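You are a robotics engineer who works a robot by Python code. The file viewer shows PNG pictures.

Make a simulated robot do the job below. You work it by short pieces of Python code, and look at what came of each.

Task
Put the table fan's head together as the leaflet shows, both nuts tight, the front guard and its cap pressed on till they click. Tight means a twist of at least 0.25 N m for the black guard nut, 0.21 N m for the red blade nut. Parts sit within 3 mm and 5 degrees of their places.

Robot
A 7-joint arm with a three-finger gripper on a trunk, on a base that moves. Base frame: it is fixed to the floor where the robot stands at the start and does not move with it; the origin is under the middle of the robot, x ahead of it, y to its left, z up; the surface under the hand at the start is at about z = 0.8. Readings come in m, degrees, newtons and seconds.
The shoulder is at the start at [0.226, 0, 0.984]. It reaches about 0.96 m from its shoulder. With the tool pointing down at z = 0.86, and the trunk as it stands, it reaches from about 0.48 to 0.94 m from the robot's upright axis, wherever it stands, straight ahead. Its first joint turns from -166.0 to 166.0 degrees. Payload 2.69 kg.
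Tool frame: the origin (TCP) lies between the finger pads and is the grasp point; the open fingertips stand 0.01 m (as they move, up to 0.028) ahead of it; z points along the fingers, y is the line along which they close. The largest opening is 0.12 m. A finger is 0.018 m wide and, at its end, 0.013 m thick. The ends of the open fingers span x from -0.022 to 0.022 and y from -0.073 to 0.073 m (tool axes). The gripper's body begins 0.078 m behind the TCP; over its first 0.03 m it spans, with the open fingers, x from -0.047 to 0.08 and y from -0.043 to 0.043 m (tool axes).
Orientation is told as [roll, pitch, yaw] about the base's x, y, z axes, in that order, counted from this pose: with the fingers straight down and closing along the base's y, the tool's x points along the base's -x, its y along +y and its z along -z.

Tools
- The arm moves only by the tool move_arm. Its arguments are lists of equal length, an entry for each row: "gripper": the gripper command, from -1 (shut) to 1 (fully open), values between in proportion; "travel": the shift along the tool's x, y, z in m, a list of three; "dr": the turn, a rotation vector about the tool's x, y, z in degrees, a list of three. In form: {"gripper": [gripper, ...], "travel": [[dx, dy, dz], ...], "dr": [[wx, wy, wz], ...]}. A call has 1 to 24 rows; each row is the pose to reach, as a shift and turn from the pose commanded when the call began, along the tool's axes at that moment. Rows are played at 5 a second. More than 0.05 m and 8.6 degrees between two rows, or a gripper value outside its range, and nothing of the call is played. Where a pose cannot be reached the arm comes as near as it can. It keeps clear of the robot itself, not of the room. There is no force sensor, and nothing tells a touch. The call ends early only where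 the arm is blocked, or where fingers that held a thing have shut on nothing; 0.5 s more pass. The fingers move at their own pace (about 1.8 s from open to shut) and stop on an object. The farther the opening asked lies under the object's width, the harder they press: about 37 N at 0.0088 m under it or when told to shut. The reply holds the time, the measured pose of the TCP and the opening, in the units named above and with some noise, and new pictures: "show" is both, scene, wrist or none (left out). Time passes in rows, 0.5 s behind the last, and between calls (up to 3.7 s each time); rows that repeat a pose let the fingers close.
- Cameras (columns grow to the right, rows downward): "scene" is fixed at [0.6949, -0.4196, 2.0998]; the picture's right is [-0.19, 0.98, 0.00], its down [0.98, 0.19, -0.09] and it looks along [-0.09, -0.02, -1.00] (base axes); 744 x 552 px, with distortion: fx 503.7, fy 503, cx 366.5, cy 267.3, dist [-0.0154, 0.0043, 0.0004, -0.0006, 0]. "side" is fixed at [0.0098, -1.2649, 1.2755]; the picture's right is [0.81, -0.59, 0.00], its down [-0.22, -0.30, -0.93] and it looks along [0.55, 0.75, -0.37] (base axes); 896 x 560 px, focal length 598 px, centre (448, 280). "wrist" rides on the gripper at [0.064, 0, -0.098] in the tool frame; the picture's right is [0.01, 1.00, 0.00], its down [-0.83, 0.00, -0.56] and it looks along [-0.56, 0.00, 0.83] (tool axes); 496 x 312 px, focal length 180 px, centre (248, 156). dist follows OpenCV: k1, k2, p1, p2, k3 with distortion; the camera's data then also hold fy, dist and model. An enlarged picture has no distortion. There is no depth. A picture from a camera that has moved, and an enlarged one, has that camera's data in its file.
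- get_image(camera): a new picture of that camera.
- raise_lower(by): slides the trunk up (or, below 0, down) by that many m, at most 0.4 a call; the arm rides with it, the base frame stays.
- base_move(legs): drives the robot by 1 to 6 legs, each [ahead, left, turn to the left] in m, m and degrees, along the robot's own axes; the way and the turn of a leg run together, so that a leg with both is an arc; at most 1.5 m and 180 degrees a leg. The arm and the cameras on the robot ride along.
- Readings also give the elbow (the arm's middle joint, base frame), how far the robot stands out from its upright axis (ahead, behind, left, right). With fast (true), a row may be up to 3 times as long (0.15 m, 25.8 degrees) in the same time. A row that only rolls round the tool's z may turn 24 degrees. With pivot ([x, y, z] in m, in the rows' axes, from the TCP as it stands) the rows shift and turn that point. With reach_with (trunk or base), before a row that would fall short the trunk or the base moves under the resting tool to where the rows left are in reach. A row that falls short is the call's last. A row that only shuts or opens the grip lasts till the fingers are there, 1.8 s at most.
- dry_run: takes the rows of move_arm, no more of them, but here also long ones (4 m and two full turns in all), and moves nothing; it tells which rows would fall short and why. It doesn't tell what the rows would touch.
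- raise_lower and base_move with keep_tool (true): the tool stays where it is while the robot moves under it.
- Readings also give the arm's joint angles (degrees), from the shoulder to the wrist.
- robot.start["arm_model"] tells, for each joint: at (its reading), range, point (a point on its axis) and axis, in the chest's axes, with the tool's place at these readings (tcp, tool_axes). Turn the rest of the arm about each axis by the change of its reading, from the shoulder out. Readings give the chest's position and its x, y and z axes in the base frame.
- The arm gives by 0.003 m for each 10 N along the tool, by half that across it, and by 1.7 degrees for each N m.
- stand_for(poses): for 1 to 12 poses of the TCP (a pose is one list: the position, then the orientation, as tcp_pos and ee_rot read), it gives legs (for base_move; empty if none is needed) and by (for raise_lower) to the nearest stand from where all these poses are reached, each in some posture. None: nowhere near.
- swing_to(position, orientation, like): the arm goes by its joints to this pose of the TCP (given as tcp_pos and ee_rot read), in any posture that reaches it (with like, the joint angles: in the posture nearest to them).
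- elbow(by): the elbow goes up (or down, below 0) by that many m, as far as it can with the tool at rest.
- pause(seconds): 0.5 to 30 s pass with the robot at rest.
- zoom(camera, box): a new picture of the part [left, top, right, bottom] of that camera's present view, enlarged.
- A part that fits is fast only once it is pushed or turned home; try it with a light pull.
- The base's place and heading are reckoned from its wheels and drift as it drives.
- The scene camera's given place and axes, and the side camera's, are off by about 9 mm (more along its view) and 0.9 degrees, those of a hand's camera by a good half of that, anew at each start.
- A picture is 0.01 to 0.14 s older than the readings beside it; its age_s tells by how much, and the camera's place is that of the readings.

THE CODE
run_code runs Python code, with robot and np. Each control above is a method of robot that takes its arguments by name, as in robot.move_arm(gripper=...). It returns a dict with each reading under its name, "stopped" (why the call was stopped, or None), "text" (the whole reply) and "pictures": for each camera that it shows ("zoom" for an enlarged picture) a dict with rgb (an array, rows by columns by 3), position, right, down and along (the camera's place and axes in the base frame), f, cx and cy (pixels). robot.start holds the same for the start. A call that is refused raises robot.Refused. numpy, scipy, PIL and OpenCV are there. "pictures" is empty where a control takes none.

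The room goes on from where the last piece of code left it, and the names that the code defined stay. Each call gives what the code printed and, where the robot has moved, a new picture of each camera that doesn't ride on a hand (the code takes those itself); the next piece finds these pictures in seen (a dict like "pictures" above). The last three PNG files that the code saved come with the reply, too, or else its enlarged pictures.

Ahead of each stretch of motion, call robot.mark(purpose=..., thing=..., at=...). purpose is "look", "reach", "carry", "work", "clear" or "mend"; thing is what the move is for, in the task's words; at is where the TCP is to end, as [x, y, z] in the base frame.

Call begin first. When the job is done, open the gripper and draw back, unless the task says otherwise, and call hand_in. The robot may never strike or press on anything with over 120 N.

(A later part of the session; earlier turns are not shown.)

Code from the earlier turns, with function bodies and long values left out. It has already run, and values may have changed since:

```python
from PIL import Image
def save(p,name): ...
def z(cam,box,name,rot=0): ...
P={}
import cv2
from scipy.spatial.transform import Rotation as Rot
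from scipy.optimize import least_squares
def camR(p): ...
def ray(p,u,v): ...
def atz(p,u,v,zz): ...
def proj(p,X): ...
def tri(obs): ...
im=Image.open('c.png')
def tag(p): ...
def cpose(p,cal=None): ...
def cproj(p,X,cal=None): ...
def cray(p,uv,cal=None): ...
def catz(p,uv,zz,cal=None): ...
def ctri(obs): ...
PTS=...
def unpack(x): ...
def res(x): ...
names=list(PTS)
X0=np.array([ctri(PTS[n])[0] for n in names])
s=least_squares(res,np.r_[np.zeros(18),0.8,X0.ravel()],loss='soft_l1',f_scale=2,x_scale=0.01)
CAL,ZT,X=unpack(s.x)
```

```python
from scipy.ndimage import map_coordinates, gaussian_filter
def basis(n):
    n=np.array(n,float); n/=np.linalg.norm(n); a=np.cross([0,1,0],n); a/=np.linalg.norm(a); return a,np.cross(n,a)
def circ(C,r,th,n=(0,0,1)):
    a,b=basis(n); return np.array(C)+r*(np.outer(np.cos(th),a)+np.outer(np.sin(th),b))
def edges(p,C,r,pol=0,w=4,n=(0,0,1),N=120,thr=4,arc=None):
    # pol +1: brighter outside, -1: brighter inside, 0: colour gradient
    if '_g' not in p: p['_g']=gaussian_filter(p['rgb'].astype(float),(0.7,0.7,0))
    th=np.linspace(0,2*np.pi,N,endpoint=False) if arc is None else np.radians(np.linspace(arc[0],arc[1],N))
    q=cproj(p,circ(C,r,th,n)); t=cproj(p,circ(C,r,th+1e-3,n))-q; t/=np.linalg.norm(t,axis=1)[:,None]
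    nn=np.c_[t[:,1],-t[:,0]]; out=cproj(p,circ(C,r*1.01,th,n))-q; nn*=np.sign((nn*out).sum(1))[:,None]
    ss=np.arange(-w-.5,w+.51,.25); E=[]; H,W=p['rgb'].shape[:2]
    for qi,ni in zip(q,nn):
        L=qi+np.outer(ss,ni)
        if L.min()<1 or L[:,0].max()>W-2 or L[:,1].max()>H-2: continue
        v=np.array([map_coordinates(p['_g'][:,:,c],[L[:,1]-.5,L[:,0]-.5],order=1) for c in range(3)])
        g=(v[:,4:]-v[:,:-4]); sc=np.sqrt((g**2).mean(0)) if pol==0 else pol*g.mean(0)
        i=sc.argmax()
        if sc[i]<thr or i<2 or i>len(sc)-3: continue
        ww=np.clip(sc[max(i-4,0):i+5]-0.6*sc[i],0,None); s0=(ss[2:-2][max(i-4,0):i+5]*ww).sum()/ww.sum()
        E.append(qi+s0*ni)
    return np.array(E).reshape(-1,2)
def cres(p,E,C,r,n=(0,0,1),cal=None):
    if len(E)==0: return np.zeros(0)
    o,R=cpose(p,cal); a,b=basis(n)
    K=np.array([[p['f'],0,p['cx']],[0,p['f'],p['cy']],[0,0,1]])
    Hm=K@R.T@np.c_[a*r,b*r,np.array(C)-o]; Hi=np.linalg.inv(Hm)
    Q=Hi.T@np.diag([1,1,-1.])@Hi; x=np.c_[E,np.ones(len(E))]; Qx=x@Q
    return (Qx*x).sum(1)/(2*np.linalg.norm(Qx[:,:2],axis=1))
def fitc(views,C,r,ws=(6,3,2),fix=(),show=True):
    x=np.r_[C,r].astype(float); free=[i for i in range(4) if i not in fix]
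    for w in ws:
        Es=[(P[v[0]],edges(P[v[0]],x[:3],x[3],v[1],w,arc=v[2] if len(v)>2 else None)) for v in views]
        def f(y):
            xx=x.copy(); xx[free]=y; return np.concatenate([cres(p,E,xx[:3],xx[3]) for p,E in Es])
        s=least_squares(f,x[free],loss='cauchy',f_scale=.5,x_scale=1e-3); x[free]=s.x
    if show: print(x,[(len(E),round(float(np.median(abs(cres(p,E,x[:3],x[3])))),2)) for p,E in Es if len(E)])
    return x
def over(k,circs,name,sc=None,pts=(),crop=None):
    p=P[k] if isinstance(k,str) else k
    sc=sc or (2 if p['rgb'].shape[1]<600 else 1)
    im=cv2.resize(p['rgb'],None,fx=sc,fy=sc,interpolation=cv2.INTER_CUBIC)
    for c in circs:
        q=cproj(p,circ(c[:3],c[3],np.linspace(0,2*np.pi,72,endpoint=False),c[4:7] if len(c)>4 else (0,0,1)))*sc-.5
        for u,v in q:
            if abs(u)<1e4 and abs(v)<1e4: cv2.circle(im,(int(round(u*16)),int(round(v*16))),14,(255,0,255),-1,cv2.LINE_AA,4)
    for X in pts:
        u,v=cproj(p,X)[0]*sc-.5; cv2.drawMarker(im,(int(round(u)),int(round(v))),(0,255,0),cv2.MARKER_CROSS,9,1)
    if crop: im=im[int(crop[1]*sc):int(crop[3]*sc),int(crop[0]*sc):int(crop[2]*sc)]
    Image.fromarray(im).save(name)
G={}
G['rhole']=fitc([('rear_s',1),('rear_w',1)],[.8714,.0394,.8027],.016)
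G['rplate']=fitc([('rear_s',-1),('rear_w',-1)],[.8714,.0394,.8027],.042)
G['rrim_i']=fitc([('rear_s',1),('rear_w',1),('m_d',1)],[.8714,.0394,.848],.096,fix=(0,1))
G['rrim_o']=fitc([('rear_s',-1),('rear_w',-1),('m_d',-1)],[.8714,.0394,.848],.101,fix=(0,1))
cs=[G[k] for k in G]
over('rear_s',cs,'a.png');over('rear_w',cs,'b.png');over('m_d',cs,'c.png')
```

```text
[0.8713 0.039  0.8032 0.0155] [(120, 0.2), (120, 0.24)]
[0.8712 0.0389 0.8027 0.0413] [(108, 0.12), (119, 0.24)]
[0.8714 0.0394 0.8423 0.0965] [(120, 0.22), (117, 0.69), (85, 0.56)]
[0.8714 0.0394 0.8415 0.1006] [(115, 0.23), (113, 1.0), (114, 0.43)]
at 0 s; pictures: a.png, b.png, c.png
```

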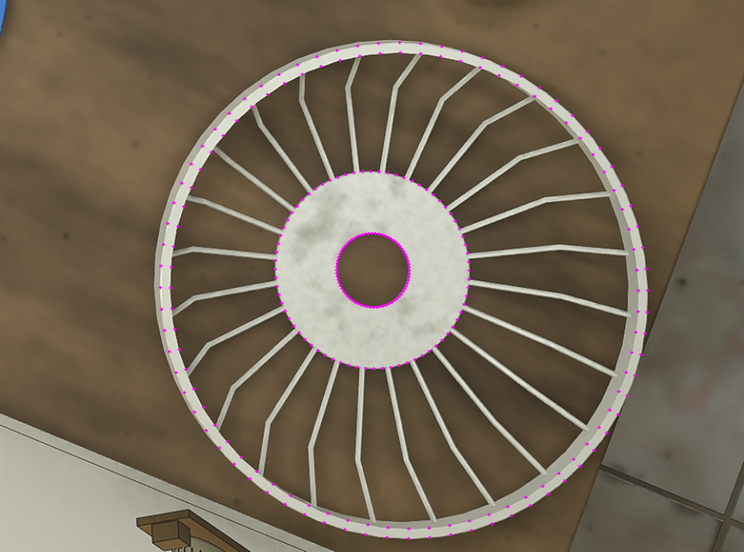

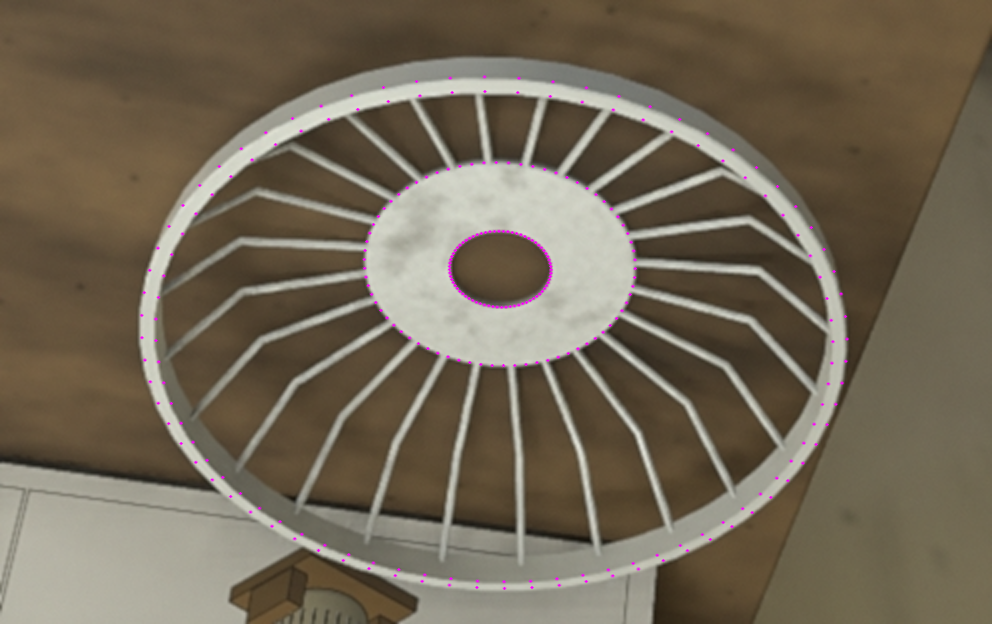

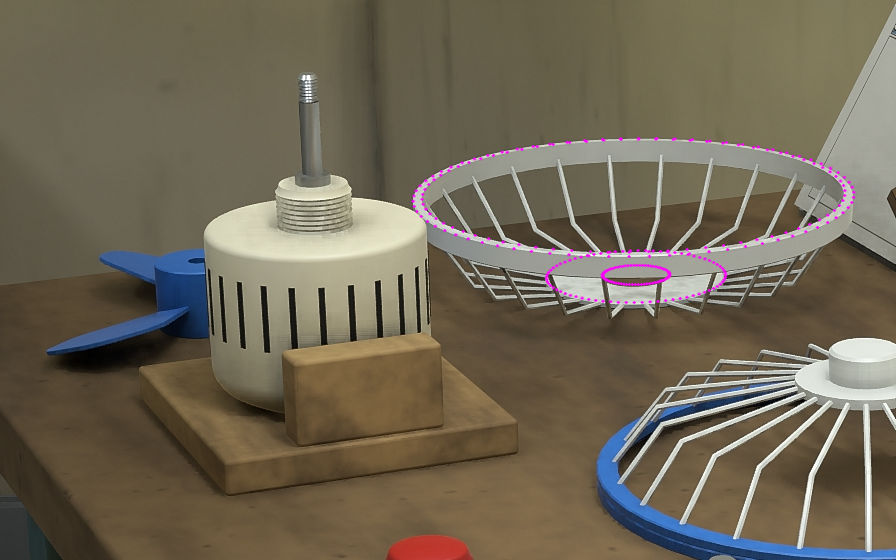

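```python
def zr(k,xy,u,v):
    # silhouette point -> (z, r) about a vertical axis
    o,d=cray(P[k],[u,v]); d=d[0]; t=((np.array(xy)-o[:2])@d[:2])/(d[:2]@d[:2]); X=o+t*d
    return round(X[2],4),round(float(np.linalg.norm(X[:2]-xy)),4)
M0=np.array([.6565,-.0551])
for n,(u,v) in dict(tip=(298,77),thr_end=(299,101),collar_top=(295,177),collar_bot=(296,184),boss_top=(279,184),boss_thr=(276,192),boss_bot=(278,222),mot_top=(204,234)).items(): print(n,zr('m_d',M0,u,v))
print('hub',zr('m_d',[.6793,.0984],155,263),zr('m_d',[.6793,.0984],160,326))
print('red',zr('n_d',[.5977,-.2365],138,272),zr('n_d',[.5977,-.2365],135,285),zr('n_d',[.5977,-.2365],137,305))
print('cap',zr('n_d',[.5571,-.3723],216,413),zr('n_d',[.5571,-.3723],215,423),zr('n_d',[.5571,-.3723],217,449))
F0=[.7933,-.2383]
print('knob',zr('n_d',F0,558,82),zr('n_d',F0,559,105),'disc',zr('n_d',F0,526,106),'rim',zr('n_d',F0,338,195),zr('n_d',F0,338,212))
K0=[.4628,-.9501]
G['k_i']=fitc([('k_s',0),('k_d',0)],[*K0,.8148],.015)
G['k_o']=fitc([('k_s',0),('k_d',0)],[*K0,.8148],.0255)
G['f_o']=fitc([('f_s',0),('n_d',0,(-20,120))],[*F0,.808],.104)
G['f_i']=fitc([('f_s',0),('n_d',0,(160,300))],[*F0,.811],.096)
G['f_d']=fitc([('f_s',-1),('n_d',0)],[*F0,.844],.027)
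G['hub']=fitc([('m_s',0),('w1',0),('m_d',0,(60,230))],[.6793,.0984,.8304],.0187,ws=(3,2))
G['bore']=fitc([('m_s',1),('w1',1),('m_d',1,(60,230))],[.6793,.0984,.8304],.0043,ws=(2,2))
G['mot']=fitc([('m_s',-1,(20,160)),('mot_w',-1,(-100,60)),('m_d',-1,(-20,130))],[*M0,.884],.044)
cs=[G[k] for k in G]+[[*M0,.9464,.004],[*M0,.903,.0138],[*M0,.906,.007],[*M0,.887,.015]]
over('n_d',cs,'a.png');over('mot_w',cs,'b.png');over('m_d',cs,'c.png',sc=3,crop=(140,50,450,290))
```

```text
tip (np.float64(0.9456), 0.0036)
thr_end (np.float64(0.936), 0.0037)
collar_top (np.float64(0.9053), 0.007)
collar_bot (np.float64(0.9025), 0.0068)
boss_top (np.float64(0.9028), 0.0134)
boss_thr (np.float64(0.8996), 0.0148)
boss_bot (np.float64(0.8872), 0.0147)
mot_top (np.float64(0.8839), 0.0441)
hub (np.float64(0.8301), 0.0186) (np.float64(0.801), 0.0185)
red (np.float64(0.8163), 0.0148) (np.float64(0.8111), 0.0162) (np.float64(0.803), 0.0158)
cap (np.float64(0.8167), 0.0213) (np.float64(0.813), 0.0218) (np.float64(0.8033), 0.0215)
knob (np.float64(0.8533), 0.0141) (np.float64(0.8435), 0.0137) disc (np.float64(0.8432), 0.0271) rim (np.float64(0.8073), 0.1043) (np.float64(0.7999), 0.1045)
[ 0.4627 -0.95    0.8146  0.0156] [(119, 0.24), (120, 0.13)]
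[ 0.4627 -0.95    0.8147  0.026 ] [(108, 0.55), (115, 0.25)]
[ 0.7933 -0.2383  0.8074  0.1043] [(120, 0.17), (83, 0.45)]
[ 0.7932 -0.2385  0.8089  0.0964] [(110, 0.09), (111, 0.16)]
[ 0.7932 -0.2385  0.8428  0.0272] [(109, 0.14), (100, 0.2)]
[0.6794 0.0984 0.8297 0.0191] [(120, 0.13), (120, 0.26), (97, 0.54)]
[0.6796 0.0988 0.8299 0.0043] [(120, 0.08), (120, 0.56), (120, 0.06)]
[ 0.6565 -0.0548  0.8846  0.0439] [(120, 0.09), (112, 0.16), (104, 0.39)]
at 0 s; pictures: a.png, b.png, c.png
```

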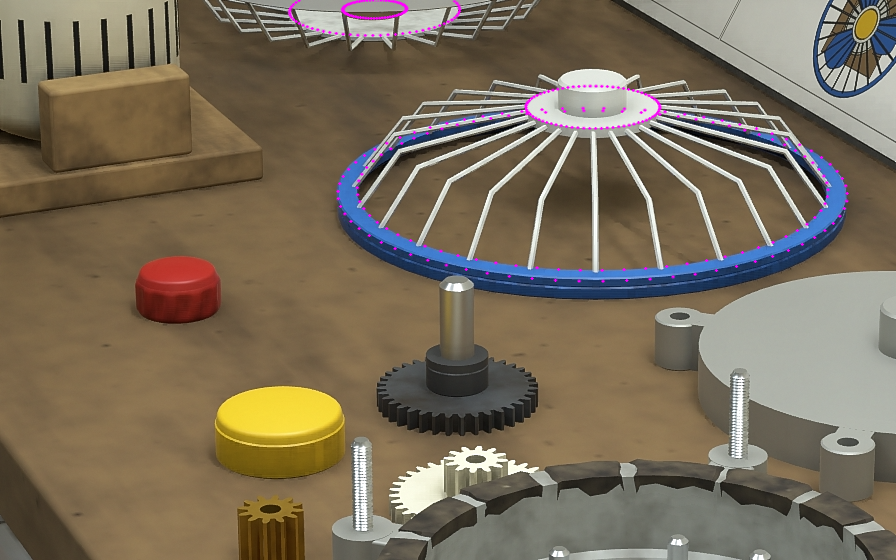

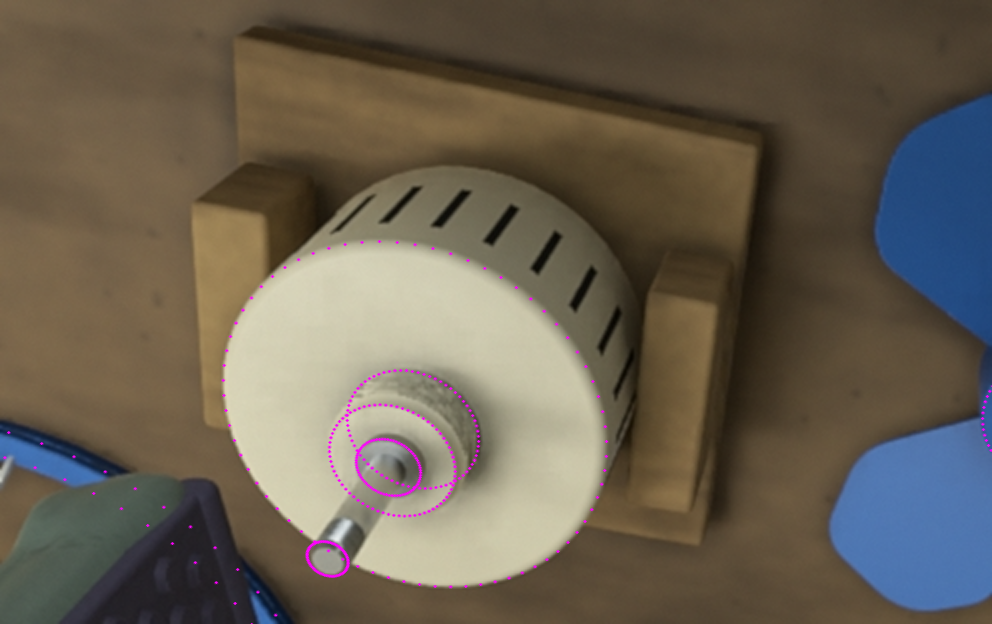

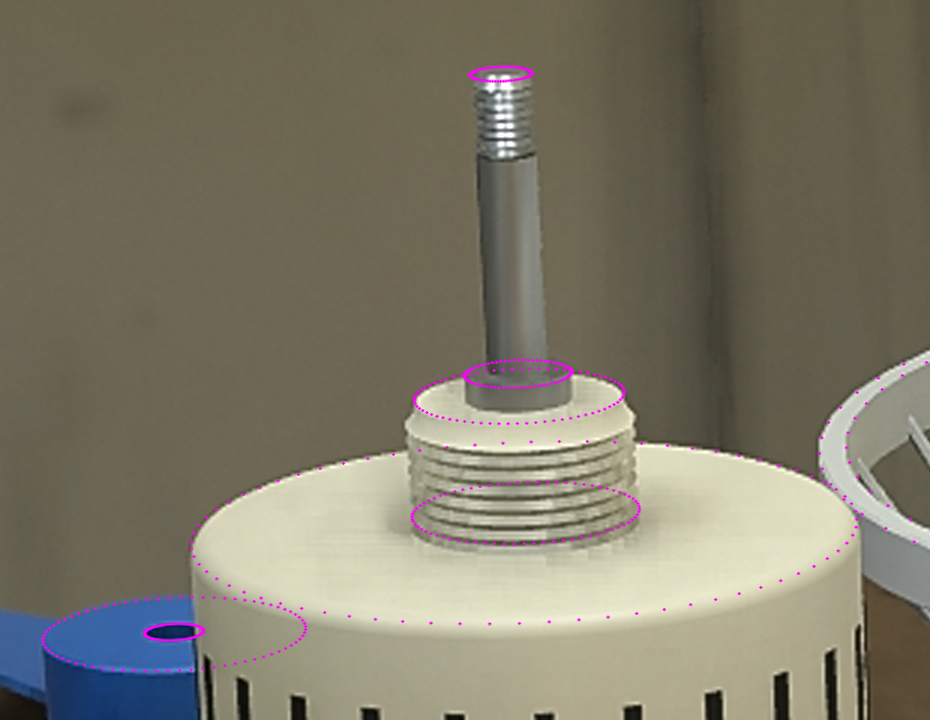

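```python
AM=robot.start['arm_model']
def fk(q):
    R=np.eye(3);t=np.zeros(3);pts=[]
    for i in range(7):
        a=np.array(AM['axis'][i]);a/=np.linalg.norm(a);pt=np.array(AM['point'][i])
        pts.append(R@pt+t)
        Ri=cv2.Rodrigues(a*np.radians(q[i]-AM['at'][i]))[0]
        t=t+R@(pt-Ri@pt);R=R@Ri
    return R@np.array(AM['tcp'])+t,R@np.array(AM['tool_axes']).T,np.array(pts)
R0=np.diag([-1.,1,-1])
def Rrpy(rpy): return Rot.from_euler('xyz',rpy,degrees=True).as_matrix()@R0
def Ry(yaw): return Rrpy([0,0,yaw])
lo,hi=np.array(AM['range']).T
def ik(p,R,base,q0,cz=0.9848):
    Rb=Rot.from_euler('z',base[2],degrees=True).as_matrix(); c=np.array([base[0],base[1],0])+Rb@[0.1259,0,cz]
    pc=Rb.T@(np.array(p)-c);Rc=Rb.T@R
    q0=np.clip(q0,lo+.01,hi-.01)
    def f(q):
        t,Rr,_=fk(q); return np.r_[(t-pc)*1000,Rot.from_matrix(Rr@Rc.T).as_rotvec()*300,(q-q0)*0.003]
    s=least_squares(f,q0,bounds=(lo,hi)); return s.x,np.linalg.norm(s.fun[:6]),(fk(s.x)[2]@Rb.T+c)
print(fk(np.array([0,90,0,2,0,0,0]))[2])
tg=dict(rim=[.79,-.02,.86],front=[.793,-.238,.87],red=[.598,-.237,.83],cap=[.557,-.372,.83],nut=[.463,-.95,.826],nutup=[.463,-.95,.92],blade=[.68,.098,.84],mot=[.656,-.055,.915],motup=[.656,-.055,1.04])
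for base in([0.03,-0.30,-11],[0.05,-0.27,-15],[0.08,-0.25,-20]):
    print(base)
    for n,p in tg.items():
        q,e,pts=ik(p,Ry(-20),base,np.array([40,100,-45,80,-50,100,-90.])); print('  ',n,np.round(q),round(e,1),pts[3],round(np.linalg.norm(pts[5]-pts[1]),3))
print(robot.stand_for(poses=[[*p,0,0,-30] for p in tg.values()])['text'])
```

```text
[[0.1    0.     0.1   ]
 [0.1    0.     0.    ]
 [0.208  0.     0.    ]
 [0.46   0.0001 0.0353]
 [0.5763 0.     0.0041]
 [0.821  0.     0.0126]
 [0.8909 0.     0.0151]]
[0.03, -0.3, -11]
   rim [ -8.  98. -84.  68. -85.  99. -95.] 0.0 [ 0.6092 -0.3279  1.038 ] 0.637
   front [  23.   98.  -80.   89.  -82.  100. -104.] 0.0 [ 0.5667 -0.5123  1.0395] 0.564
   red [ 37.  96. -79. 129. -78.  95. -78.] 0.0 [ 0.5155 -0.587   1.027 ] 0.371
   cap [ 63.  91. -74. 139. -78. 100. -94.] 0.0 [ 0.3811 -0.6807  0.9978] 0.317
   nut [  99.   98.  -89.   86.  -90.   90. -172.] 91.2 [ 0.1649 -0.6907  1.0344] 0.575
   nutup [  97.   98.  -75.   82.  -90.  103. -172.] 99.6 [ 0.1743 -0.6917  1.0427] 0.588
   blade [-20.  97. -85.  73. -85.  97. -77.] 0.0 [ 0.5988 -0.2514  1.0298] 0.621
   mot [  5. 104. -78.  99. -74.  99. -74.] 0.0 [ 0.5948 -0.4047  1.0815] 0.523
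   motup [  2. 115. -72.  86. -65. 108. -79.] 0.0 [ 0.5719 -0.383   1.1484] 0.575
[0.05, -0.27, -15]
   rim [ -8.  98. -83.  74. -84.  98. -92.] 0.0 [ 0.6258 -0.3372  1.0389] 0.616
   front [  22.   98.  -80.   93.  -82.  100. -103.] 0.0 [ 0.5721 -0.5168  1.0399] 0.546
   red [ 37.  96. -78. 133. -78.  95. -78.] 0.0 [ 0.5168 -0.5875  1.0288] 0.352
   cap [ 64.  90. -74. 142. -77. 100. -96.] 0.0 [ 0.3722 -0.6748  0.9948] 0.303
   nut [  96.   99.  -90.   86.  -90.   88. -172.] 101.7 [ 0.1732 -0.6731  1.0401] 0.575
   nutup [  95.   99.  -76.   83.  -90.  102. -172.] 110.7 [ 0.1811 -0.6741  1.0465] 0.588
   blade [-21.  97. -85.  79. -84.  96. -74.] 0.0 [ 0.6195 -0.2558  1.0315] 0.6
   mot [  4. 105. -77. 103. -72.  98. -73.] 0.0 [ 0.6062 -0.4075  1.0866] 0.503
   motup [  2. 116. -71.  91. -62. 107. -77.] 0.0 [ 0.5818 -0.3878  1.155 ] 0.556
[0.08, -0.25, -20]
   rim [-11.  98. -83.  80. -83.  98. -88.] 0.0 [ 0.649  -0.3485  1.0408] 0.595
   front [  20.   98.  -79.   99.  -80.   99. -100.] 0.0 [ 0.5874 -0.5286  1.0416] 0.523
   red [ 33.  97. -77. 137. -76.  93. -75.] 0.0 [ 0.534  -0.5916  1.035 ] 0.329
   cap [ 62.  90. -72. 146. -75. 100. -95.] 0.0 [ 0.3783 -0.6785  0.995 ] 0.28
   nut [  94.   99.  -90.   88.  -90.   88. -172.] 106.3 [ 0.1808 -0.6664  1.043 ] 0.567
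   nutup [  92.   98.  -76.   85.  -90.  102. -172.] 115.4 [ 0.1889 -0.6686  1.0453] 0.58
   blade [-25.  97. -85.  84. -83.  96. -70.] 0.0 [ 0.6442 -0.2594  1.0337] 0.583
   mot [ -0. 106. -77. 107. -70.  97. -69.] 0.0 [ 0.6266 -0.4111  1.0946] 0.484
   motup [ -2. 118. -70.  95. -59. 105. -75.] 0.0 [ 0.5987 -0.3945  1.1649] 0.539
legs: [[0.075, -0.3, 0.0], [0.0, 0.0, -15.0]]
by: 0.0
at 0 s; pictures: scene, side
```

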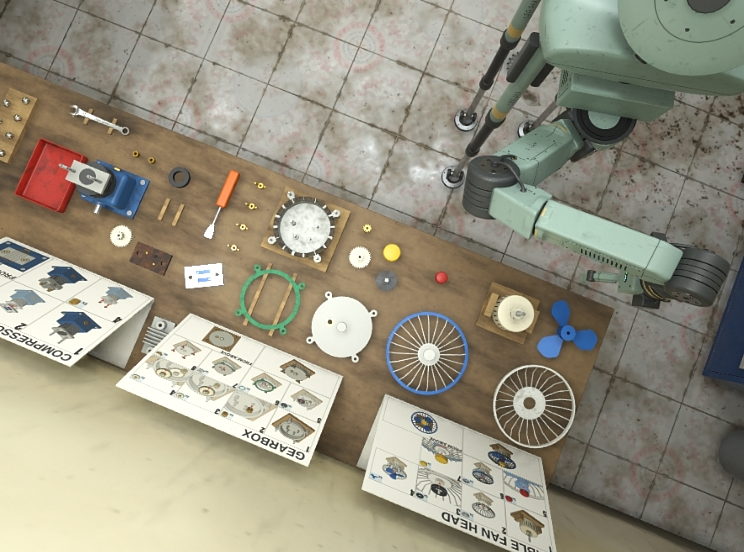

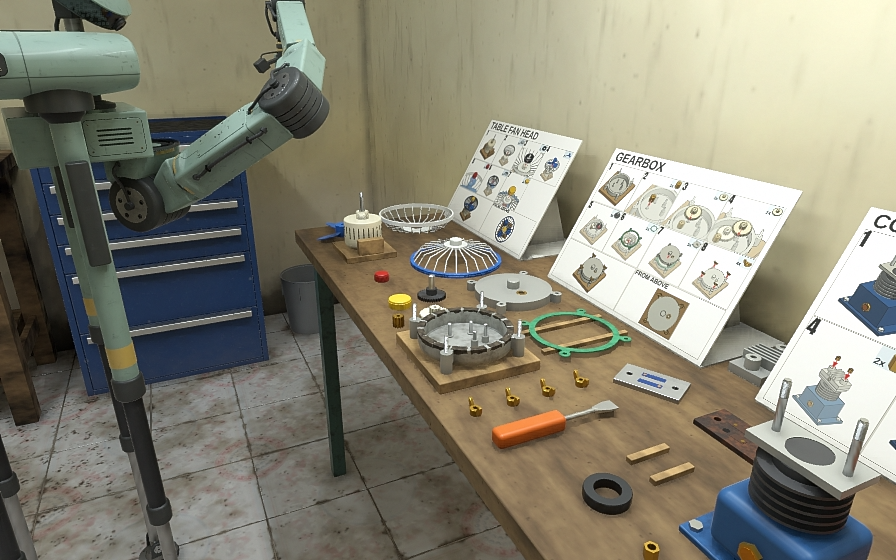

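```python
LOG=[]
def rep(r):
    LOG.append({k:v for k,v in r.items() if k!='pictures'})
    print('t',r['time_s'],'tcp',r['tcp_pos'],r['ee_rot'],'w',r['grip_width'],'q',r['joint angles'],'elb',r['elbow'],'stop',r['stopped'])
robot.mark(purpose='reach',thing='rear guard',at=[0.613,-0.356,1.107])
r=robot.base_move(legs=[[0.08,-0.267,-15]]); rep(r); print(r['text'])
def wp(key,box=None):
    p=robot.get_image(camera='wrist')['pictures']['wrist'] if box is None else robot.zoom(camera='wrist',box=[int(b) for b in box])['pictures']['zoom']
    P[key]=p; return p
p=wp('w2'); print({k:v for k,v in p.items() if k!='rgb'})
over('w2',cs,'a.png')
```

```text
t 2.5 tcp [0.6114, -0.3547, 1.1063] [0.0, 0.1, -15.0] w 0.12 q [50.9, 117.2, -51.9, 103.6, -50.7, 115.1, -108.6] elb [0.415, -0.6029, 1.1722] stop None
time_s: 2.5
tcp_pos: [0.6114, -0.3547, 1.1063]
ee_rot: [0.0, 0.1, -15.0]
grip_width: 0.12
joint angles: [50.9, 117.2, -51.9, 103.6, -50.7, 115.1, -108.6]
elbow: [0.415, -0.6029, 1.1722]
trunk travel left (down, up): [-0.561, 0.052]
robot x, y, heading: [0.042, -0.2724, -15.1]
stands out: [0.617, 0.306, 0.306, 0.306]
chest position: [0.1655, -0.3051, 0.9848]
chest axes: [[0.966, -0.2587, -0.0003], [0.2587, 0.966, 0.0004], [0.0002, -0.0004, 1.0]]
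{'position': array([ 0.5502, -0.338 ,  1.2051]), 'right': array([0.2561, 0.9667, 0.0029]), 'down': array([ 0.8027, -0.2144,  0.5564]), 'along': array([ 0.5385, -0.1402, -0.8309]), 'f': 179.6, 'cx': 248.0, 'cy': 156.0, 'age_s': 0.016}
at 2 s; pictures: scene, side, a.png
```

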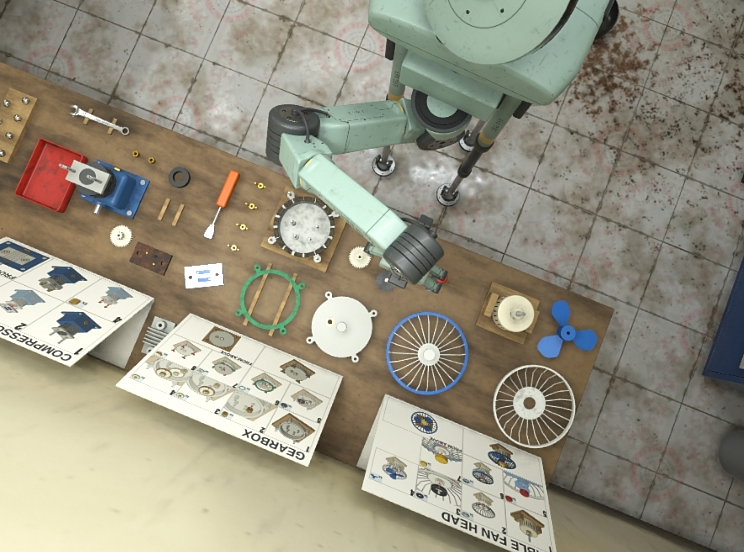

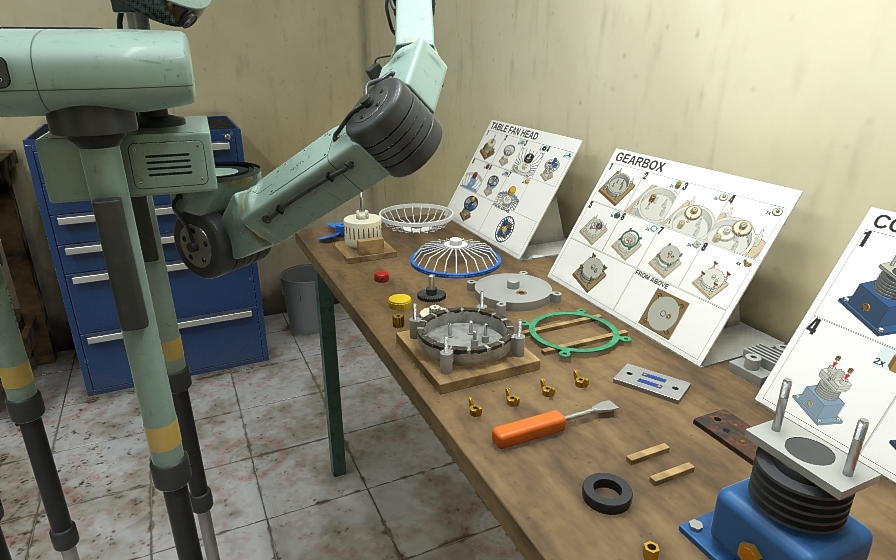

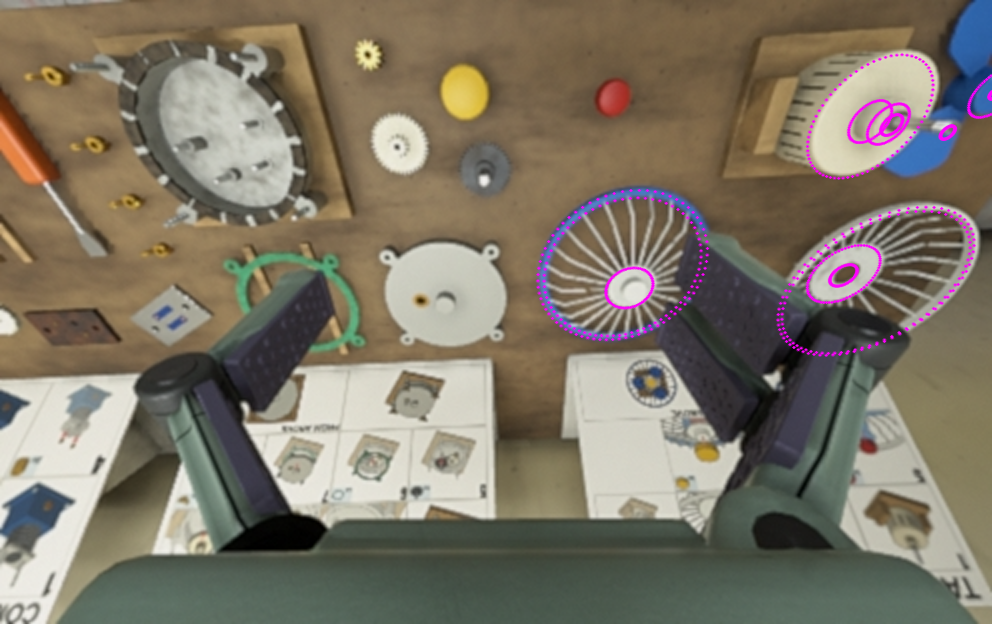

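```python
import time
t0=time.time()
def ortho(p,x0,y0,nx,ny,res,zz):
    xs=x0+np.arange(nx)*res; ys=y0+np.arange(ny)*res
    XX,YY=np.meshgrid(xs,ys,indexing='ij'); q=cproj(p,np.c_[XX.ravel(),YY.ravel(),np.full(XX.size,zz)])-.5
    mx=q[:,0].reshape(nx,ny).astype(np.float32);my=q[:,1].reshape(nx,ny).astype(np.float32)
    H,W=p['rgb'].shape[:2]
    return cv2.remap(p['rgb'],mx,my,cv2.INTER_LINEAR),(mx>0)&(mx<W-1)&(my>0)&(my<H-1)
def tiles(name,n=3):
    ks=[]
    for i in range(n):
        for j in range(n):
            w,h=496/n*1.12,312/n*1.12
            l=(496-w)*j/(n-1); t=(270-h)*i/(n-1)
            k=f'{name}_{i}{j}'; wp(k,[l,t,l+w,t+h]); ks.append(k)
    return ks
FR={'f0':['w1','mot_w','rear_w','n_w']}
FR['f1']=tiles('f1')
SC=['n_s','f_s','rear_s','m_s','k_s']
for i,b in enumerate([[430,262,554,354],[425,335,549,427],[500,290,624,382],[310,300,434,392],[130,170,254,262],[150,120,274,212],[170,220,294,312]]):
    P[f's{i}']=robot.zoom(camera='scene',box=b)['pictures']['zoom']; SC.append(f's{i}')
print(time.time()-t0)
# specks
LM=[]
res_=0.0005;x0,y0=0.36,-1.1;nx,ny=1240,2640
mos=np.zeros((nx,ny,3),np.uint8)
for k in SC:
    im,ok=ortho(P[k],x0,y0,nx,ny,res_,ZT); mos[ok]=im[ok]
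    f=im.astype(np.float32); g=f.mean(2)
    gs=cv2.GaussianBlur(f,(0,0),2)
    wood=ok&(gs[...,0]>gs[...,1]*1.1)&(gs[...,0]<gs[...,1]*1.33)&(gs[...,1]>gs[...,2]*1.15)&(gs[...,1]<gs[...,2]*1.55)&(gs[...,0]>70)
    wood=cv2.erode(wood.astype(np.uint8),np.ones((37,37)))>0
    d=cv2.GaussianBlur(g,(0,0),5)-cv2.GaussianBlur(g,(0,0),1.8)
    mxx=(d==cv2.dilate(d,np.ones((15,15))))&(d>5.5)&wood
    for i,j in zip(*np.nonzero(mxx)):
        X=np.array([x0+i*res_,y0+j*res_,ZT])
        if all(np.linalg.norm(X-l['X'])>.006 for l in LM): LM.append(dict(X=X,k=k,uv=cproj(P[k],X)[0],s=d[i,j]))
print(len(LM))
m2=mos.copy()
for l in LM: cv2.circle(m2,(int((l['X'][1]-y0)/res_),int((l['X'][0]-x0)/res_)),14,(255,0,255),2)
Image.fromarray(m2).resize((1584,744)).save('a.png')
```

```text
12.769455194473267
108
at 2 s; pictures: a.png
```

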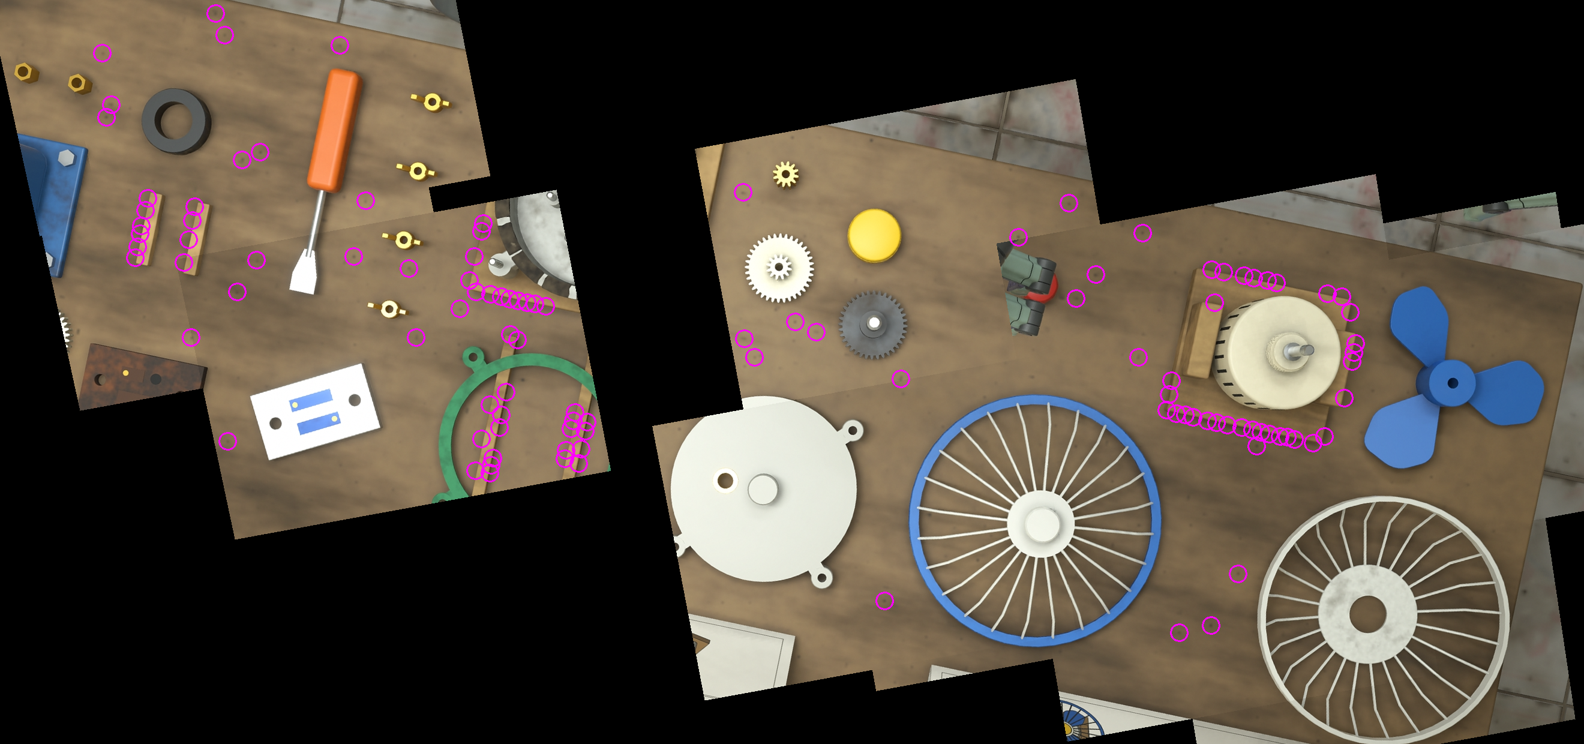

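```python
LM=[]
for k in SC:
    im,ok=ortho(P[k],x0,y0,nx,ny,res_,ZT)
    f=im.astype(np.float32); g=f.mean(2)
    gs=cv2.GaussianBlur(f,(0,0),2)
    wood=ok&(gs[...,0]>gs[...,1]*1.1)&(gs[...,0]<gs[...,1]*1.38)&(gs[...,1]>gs[...,2]*1.15)&(gs[...,1]<gs[...,2]*1.7)&(gs[...,0]>60)
    wood=cv2.erode(wood.astype(np.uint8),np.ones((29,29)))>0
    lg=np.log(g+1); b=cv2.GaussianBlur(lg,(0,0),2.2)
    hxx=cv2.Sobel(b,cv2.CV_32F,2,0,ksize=3)/4;hyy=cv2.Sobel(b,cv2.CV_32F,0,2,ksize=3)/4;hxy=cv2.Sobel(b,cv2.CV_32F,1,1,ksize=3)/4
    sq=np.sqrt(((hxx-hyy)/2)**2+hxy**2); d=(hxx+hyy)/2-sq; d2=(hxx+hyy)/2+sq
    mxx=(d==cv2.dilate(d,np.ones((15,15))))&(d>0.003)&wood&(d2<2.5*d)
    for i,j in zip(*np.nonzero(mxx)):
        X=np.array([x0+i*res_,y0+j*res_,ZT])
        if np.linalg.norm(X[:2]-M0)<.098: continue
        if all(np.linalg.norm(X-l['X'])>.006 for l in LM): LM.append(dict(X=X,k=k,uv=cproj(P[k],X)[0],s=d[i,j],obs={}))
print(len(LM))
def hp(im):
    g=np.log(im.astype(np.float32).mean(2)+1); return cv2.GaussianBlur(g,(0,0),1.6)-cv2.GaussianBlur(g,(0,0),9)
def match(keys,srch=0.008,thr=0.75):
    n=0;rs=0.0003;h=22;m=int(srch/rs);offs=[]
    for l in LM:
        X=catz(P[l['k']],l['uv'],ZT)[0]; T=None
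        for k in keys:
            p=P[k];o,R=cpose(p)
            if (X-o)@R[:,2]<.05: continue
            u,v=cproj(p,X)[0];H,W=p['rgb'].shape[:2]
            if not(8<u<W-8 and 8<v<H-8): continue
            if T is None: T=hp(ortho(P[l['k']],X[0]-(h+10)*rs,X[1]-(h+10)*rs,2*h+21,2*h+21,rs,ZT)[0])[10:-10,10:-10]
            im,ok=ortho(p,X[0]-(h+m)*rs,X[1]-(h+m)*rs,2*(h+m)+1,2*(h+m)+1,rs,ZT)
            if ok.mean()<.95: continue
            c=cv2.matchTemplate(hp(im),T,cv2.TM_CCOEFF_NORMED); i,j=np.unravel_index(c.argmax(),c.shape)
            l['obs'].pop(k,None)
            if c[i,j]<thr or min(i,j)<1 or max(i,j)>2*m-1: continue
            di=(c[i-1,j]-c[i+1,j])/(2*(c[i-1,j]-2*c[i,j]+c[i+1,j]));dj=(c[i,j-1]-c[i,j+1])/(2*(c[i,j-1]-2*c[i,j]+c[i,j+1]))
            off=np.array([(i+di-m)*rs,(j+dj-m)*rs,0]); l['obs'][k]=cproj(p,X+off)[0]; offs.append(off[:2]*1000)
    offs=np.array(offs).reshape(-1,2)
    if len(offs): print('matched',len(offs),np.median(offs,0),np.median(abs(offs-np.median(offs,0)),0))
    return offs
match(FR['f0']);match(FR['f1']);match(['m_d','n_d','k_d'],.005)
# spoke angles of rear guard
C=G['rplate']; th=np.radians(np.arange(0,360,.1))
q=cproj(P['rear_s'],circ([C[0],C[1],.8025],.047,th))-.5
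v=map_coordinates(P['rear_s']['rgb'].mean(2),[q[:,1],q[:,0]],order=1)
print('spoke phase',np.degrees(np.angle((v*np.exp(24j*th)).sum()))/24%15)
m2=mos.copy()
for l in LM: cv2.circle(m2,(int((l['X'][1]-y0)/res_),int((l['X'][0]-x0)/res_)),14,(0,255,0) if l['obs'] else (255,0,255),2)
Image.fromarray(m2).resize((1584,744)).save('a.png')
z('wrist',[60,120,200,280],'b.png');z('wrist',[310,100,470,280],'c.png')
for n in 'bc':
    im=Image.open(n+'.png'); im.resize((im.width*2,im.height*2),Image.LANCZOS).save(n+'.png')
```

```text
93
matched 33 [-0.0097 -0.1472] [0.2684 0.2612]
matched 64 [-1.3496  3.4315] [0.3149 0.2284]
matched 24 [-1.1499 -1.6442] [0.7198 0.5637]
spoke phase 3.107876492136801
at 2 s; pictures: a.png, b.png, c.png
```

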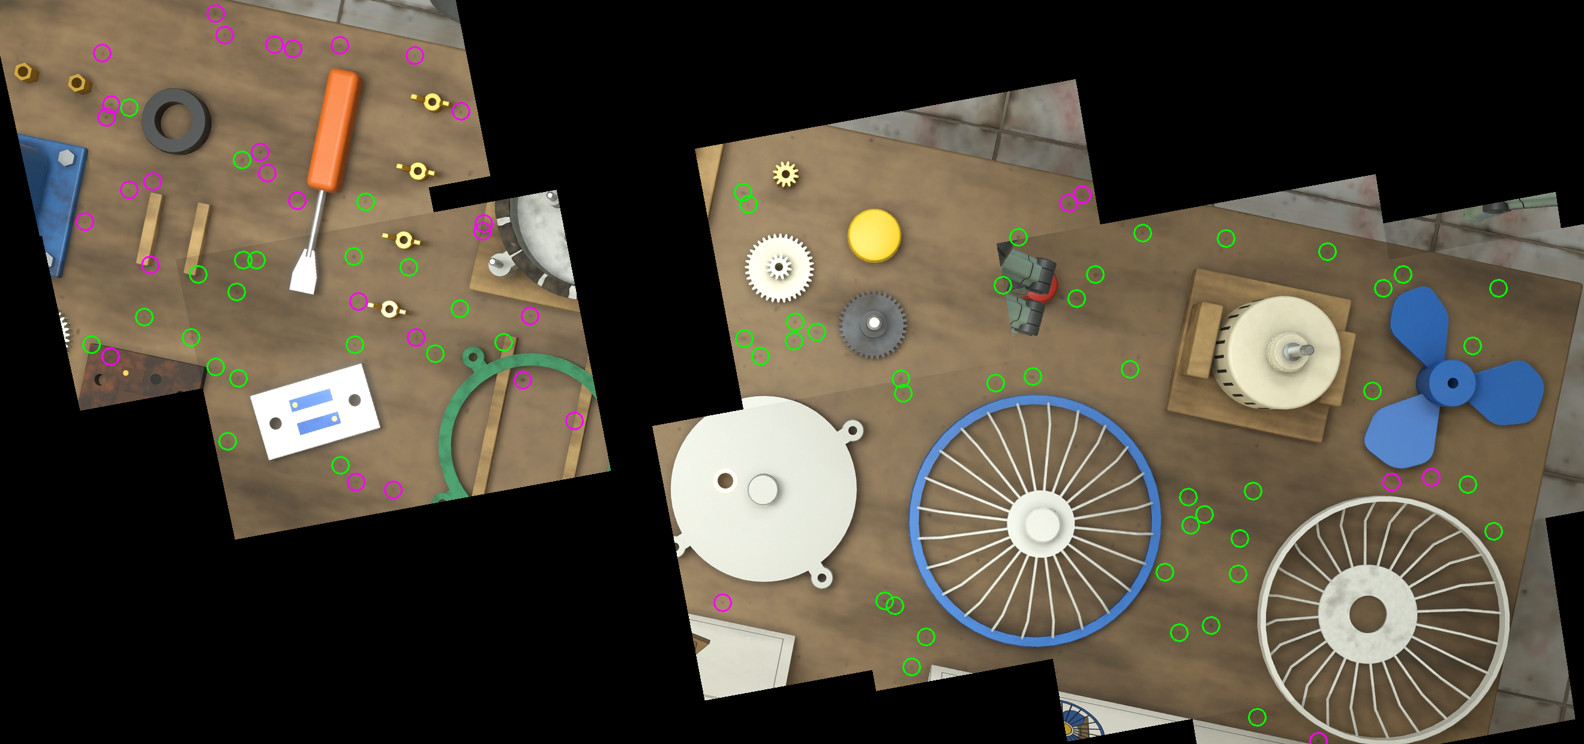

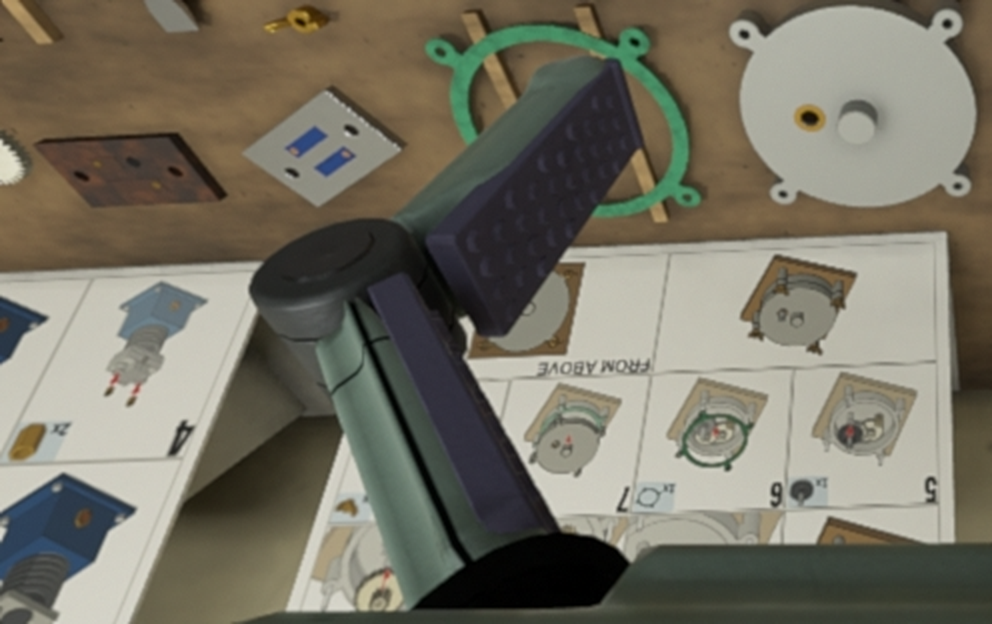

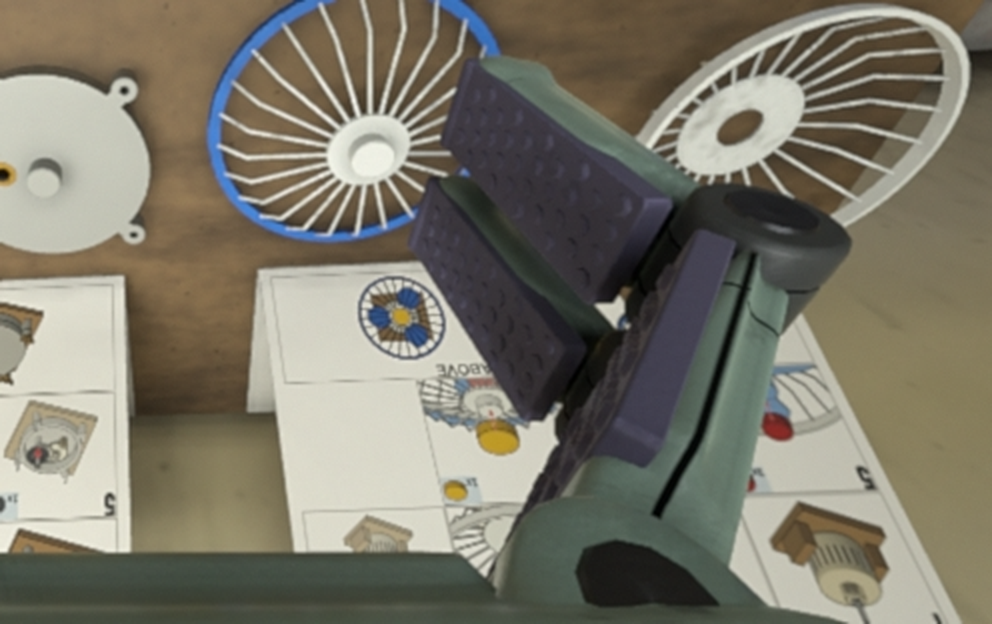

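```python
from scipy.interpolate import PchipInterpolator
CMD=dict(p=np.array([0.6114,-0.3547,1.1066]),rpy=np.array([0,0,-15.0]),w=0.12)
def g_of(w): return float(np.clip(w/0.06-1,-1,1))
def rows_of(poses):
    Rc=Rrpy(CMD['rpy']); T=[];D=[];Gs=[]
    for x in poses:
        T.append((Rc.T@(x[:3]-CMD['p'])).tolist()); Gs.append(g_of(x[6]))
        rv=Rot.from_matrix(Rc.T@Rrpy(x[3:6])).as_rotvec(degrees=True); D.append(rv.tolist())
    return dict(gripper=Gs,travel=T,dr=D)
def cur(): return np.r_[CMD['p'],CMD['rpy'],CMD['w']]
def plan(wps,v=0.04,va=7.5,nmin=2,ease=True):
    W=np.array([cur()]+[np.array(w,float) for w in wps])
    cost=lambda A:np.maximum(np.linalg.norm(np.diff(A[:,:3],axis=0),axis=1)/v,np.linalg.norm(np.diff(A[:,3:6],axis=0),axis=1)/va)+1e-6
    s=np.r_[0,np.cumsum(cost(W))]; D=PchipInterpolator(s,W)(np.linspace(0,s[-1],600))
    s2=np.r_[0,np.cumsum(cost(D))]; L=s2[-1]
    n=nmin
    while True:
        wt=np.minimum(1,np.minimum((np.arange(n)+.9)/2.2,(n-np.arange(n)-.3)/2.8)) if ease else np.ones(n)
        if wt.sum()>=L: break
        n+=1
    u=np.cumsum(wt)/wt.sum()*L
    return np.array([np.interp(u,s2,D[:,i]) for i in range(7)]).T
def play(poses,dry=False,**kw):
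    poses=np.array(poses)
    if dry: print(len(poses),robot.dry_run(**rows_of(poses))['text']); return
    assert len(poses)<=24,len(poses)
    r=robot.move_arm(**rows_of(poses),**kw); x=poses[-1]
    CMD.update(p=x[:3].copy(),rpy=x[3:6].copy(),w=x[6]); rep(r); LOG[-1]['cmd']=x.copy()
    print('   n',len(poses),'err mm',np.round((np.array(r['tcp_pos'])-x[:3])*1000,1),'deg',np.round((np.array(r['ee_rot'])-x[3:6]+180)%360-180,2),'chest z',r['chest position'][2])
    if r['stopped'] or 'short' in r['text']: print(r['text'])
    return r
RIM=np.array([0.8725+0.098*np.cos(np.radians(213.1)),0.0356+0.098*np.sin(np.radians(213.1))])
mid=[0.725,-0.155,1.02,0,0,-38,0.06]; pre=[*RIM,0.90,0,0,-56.9,0.03]
play(plan([mid,pre]),dry=True)
robot.mark(purpose='reach',thing='rear guard',at=[*RIM,0.86])
r=play(plan([mid])); print(r['text'])
FR['f2']=tiles('f2'); FI={'f2':len(LOG)-1}; match(FR['f2'])
wp('w'); over('w',cs,'a.png')
```

```text
13 every row is in reach
t 4.8 tcp [0.7248, -0.1535, 1.0189] [0.3, 0.1, -37.7] w 0.0604 q [14.8, 117.5, -76.1, 88.5, -62.0, 102.8, -76.8] elb [0.5531, -0.4559, 1.1593] stop None
   n 9 err mm [-0.2  1.5 -1.1] deg [0.3 0.1 0.3] chest z 0.9838
time_s: 4.8
tcp_pos: [0.7248, -0.1535, 1.0189]
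ee_rot: [0.3, 0.1, -37.7]
grip_width: 0.0604
joint angles: [14.8, 117.5, -76.1, 88.5, -62.0, 102.8, -76.8]
elbow: [0.5531, -0.4559, 1.1593]
joints allow a turn about the tool's z of: [250.0, -100.0]
trunk travel left (down, up): [-0.561, 0.052]
robot x, y, heading: [0.0422, -0.2719, -15.0]
stands out: [0.678, 0.306, 0.344, 0.306]
chest position: [0.1656, -0.3043, 0.9838]
chest axes: [[0.9661, -0.2584, 0.0], [0.2584, 0.9661, 0.0001], [0.0, -0.0001, 1.0]]
matched 50 [-2.8339  1.8003] [0.807  0.3459]
at 5 s; pictures: scene, side, a.png
```

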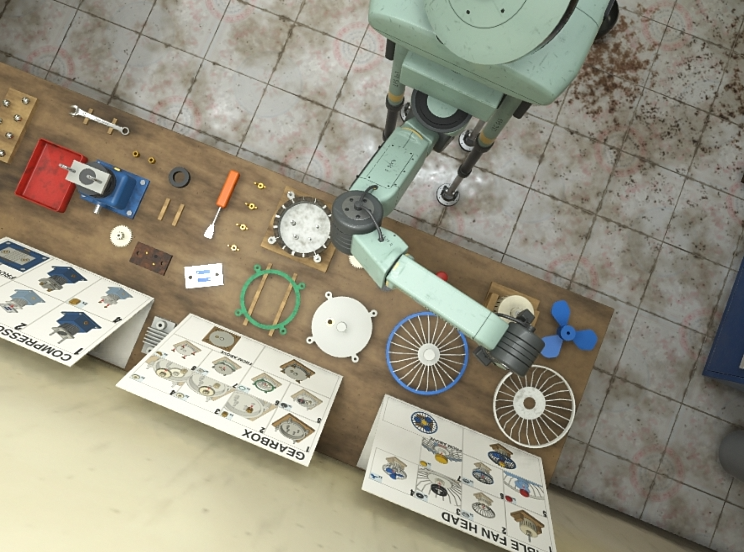

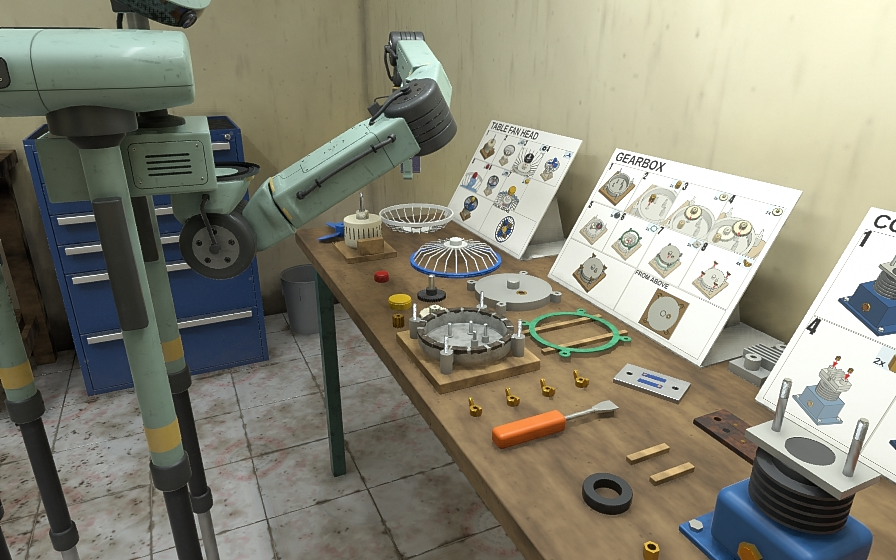

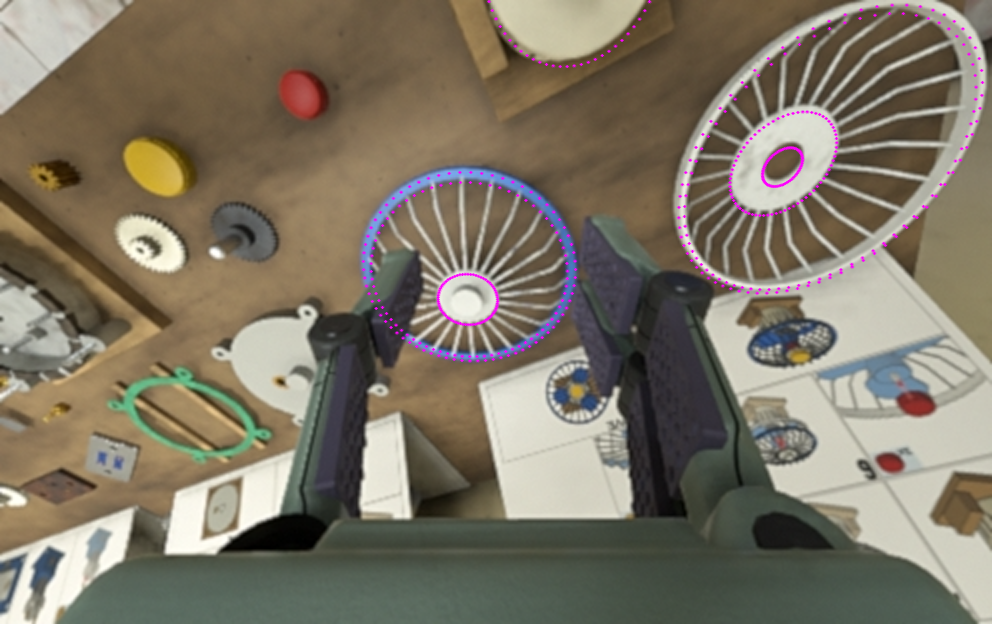

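```python
P['fin60']=wp('fin60',[150,95,370,235])
r=play(plan([[RIM[0]-.012,RIM[1]-.025,0.945,0,0,-54,0.035],pre]))
FR['f3']=tiles('f3'); FI['f3']=len(LOG)-1; match(FR['f3'])
wp('w'); over('w',cs,'a.png')
P['d3']=z('side',[360,150,510,244],'b.png')
wp('fin30',[190,95,320,177]); over('fin30',[],'c.png')
```

```text
t 7.2 tcp [0.7895, -0.0169, 0.9001] [0.1, -0.2, -56.6] w 0.0307 q [-10.0, 109.1, -93.3, 69.3, -71.2, 93.8, -59.0] elb [0.6073, -0.3254, 1.1004] stop None
   n 7 err mm [-0.9  1.   0.1] deg [ 0.1 -0.2  0.3] chest z 0.9838
matched 12 [-0.5639  0.0336] [0.4459 0.2413]
at 7 s; pictures: scene, side, a.png, b.png, c.png
```

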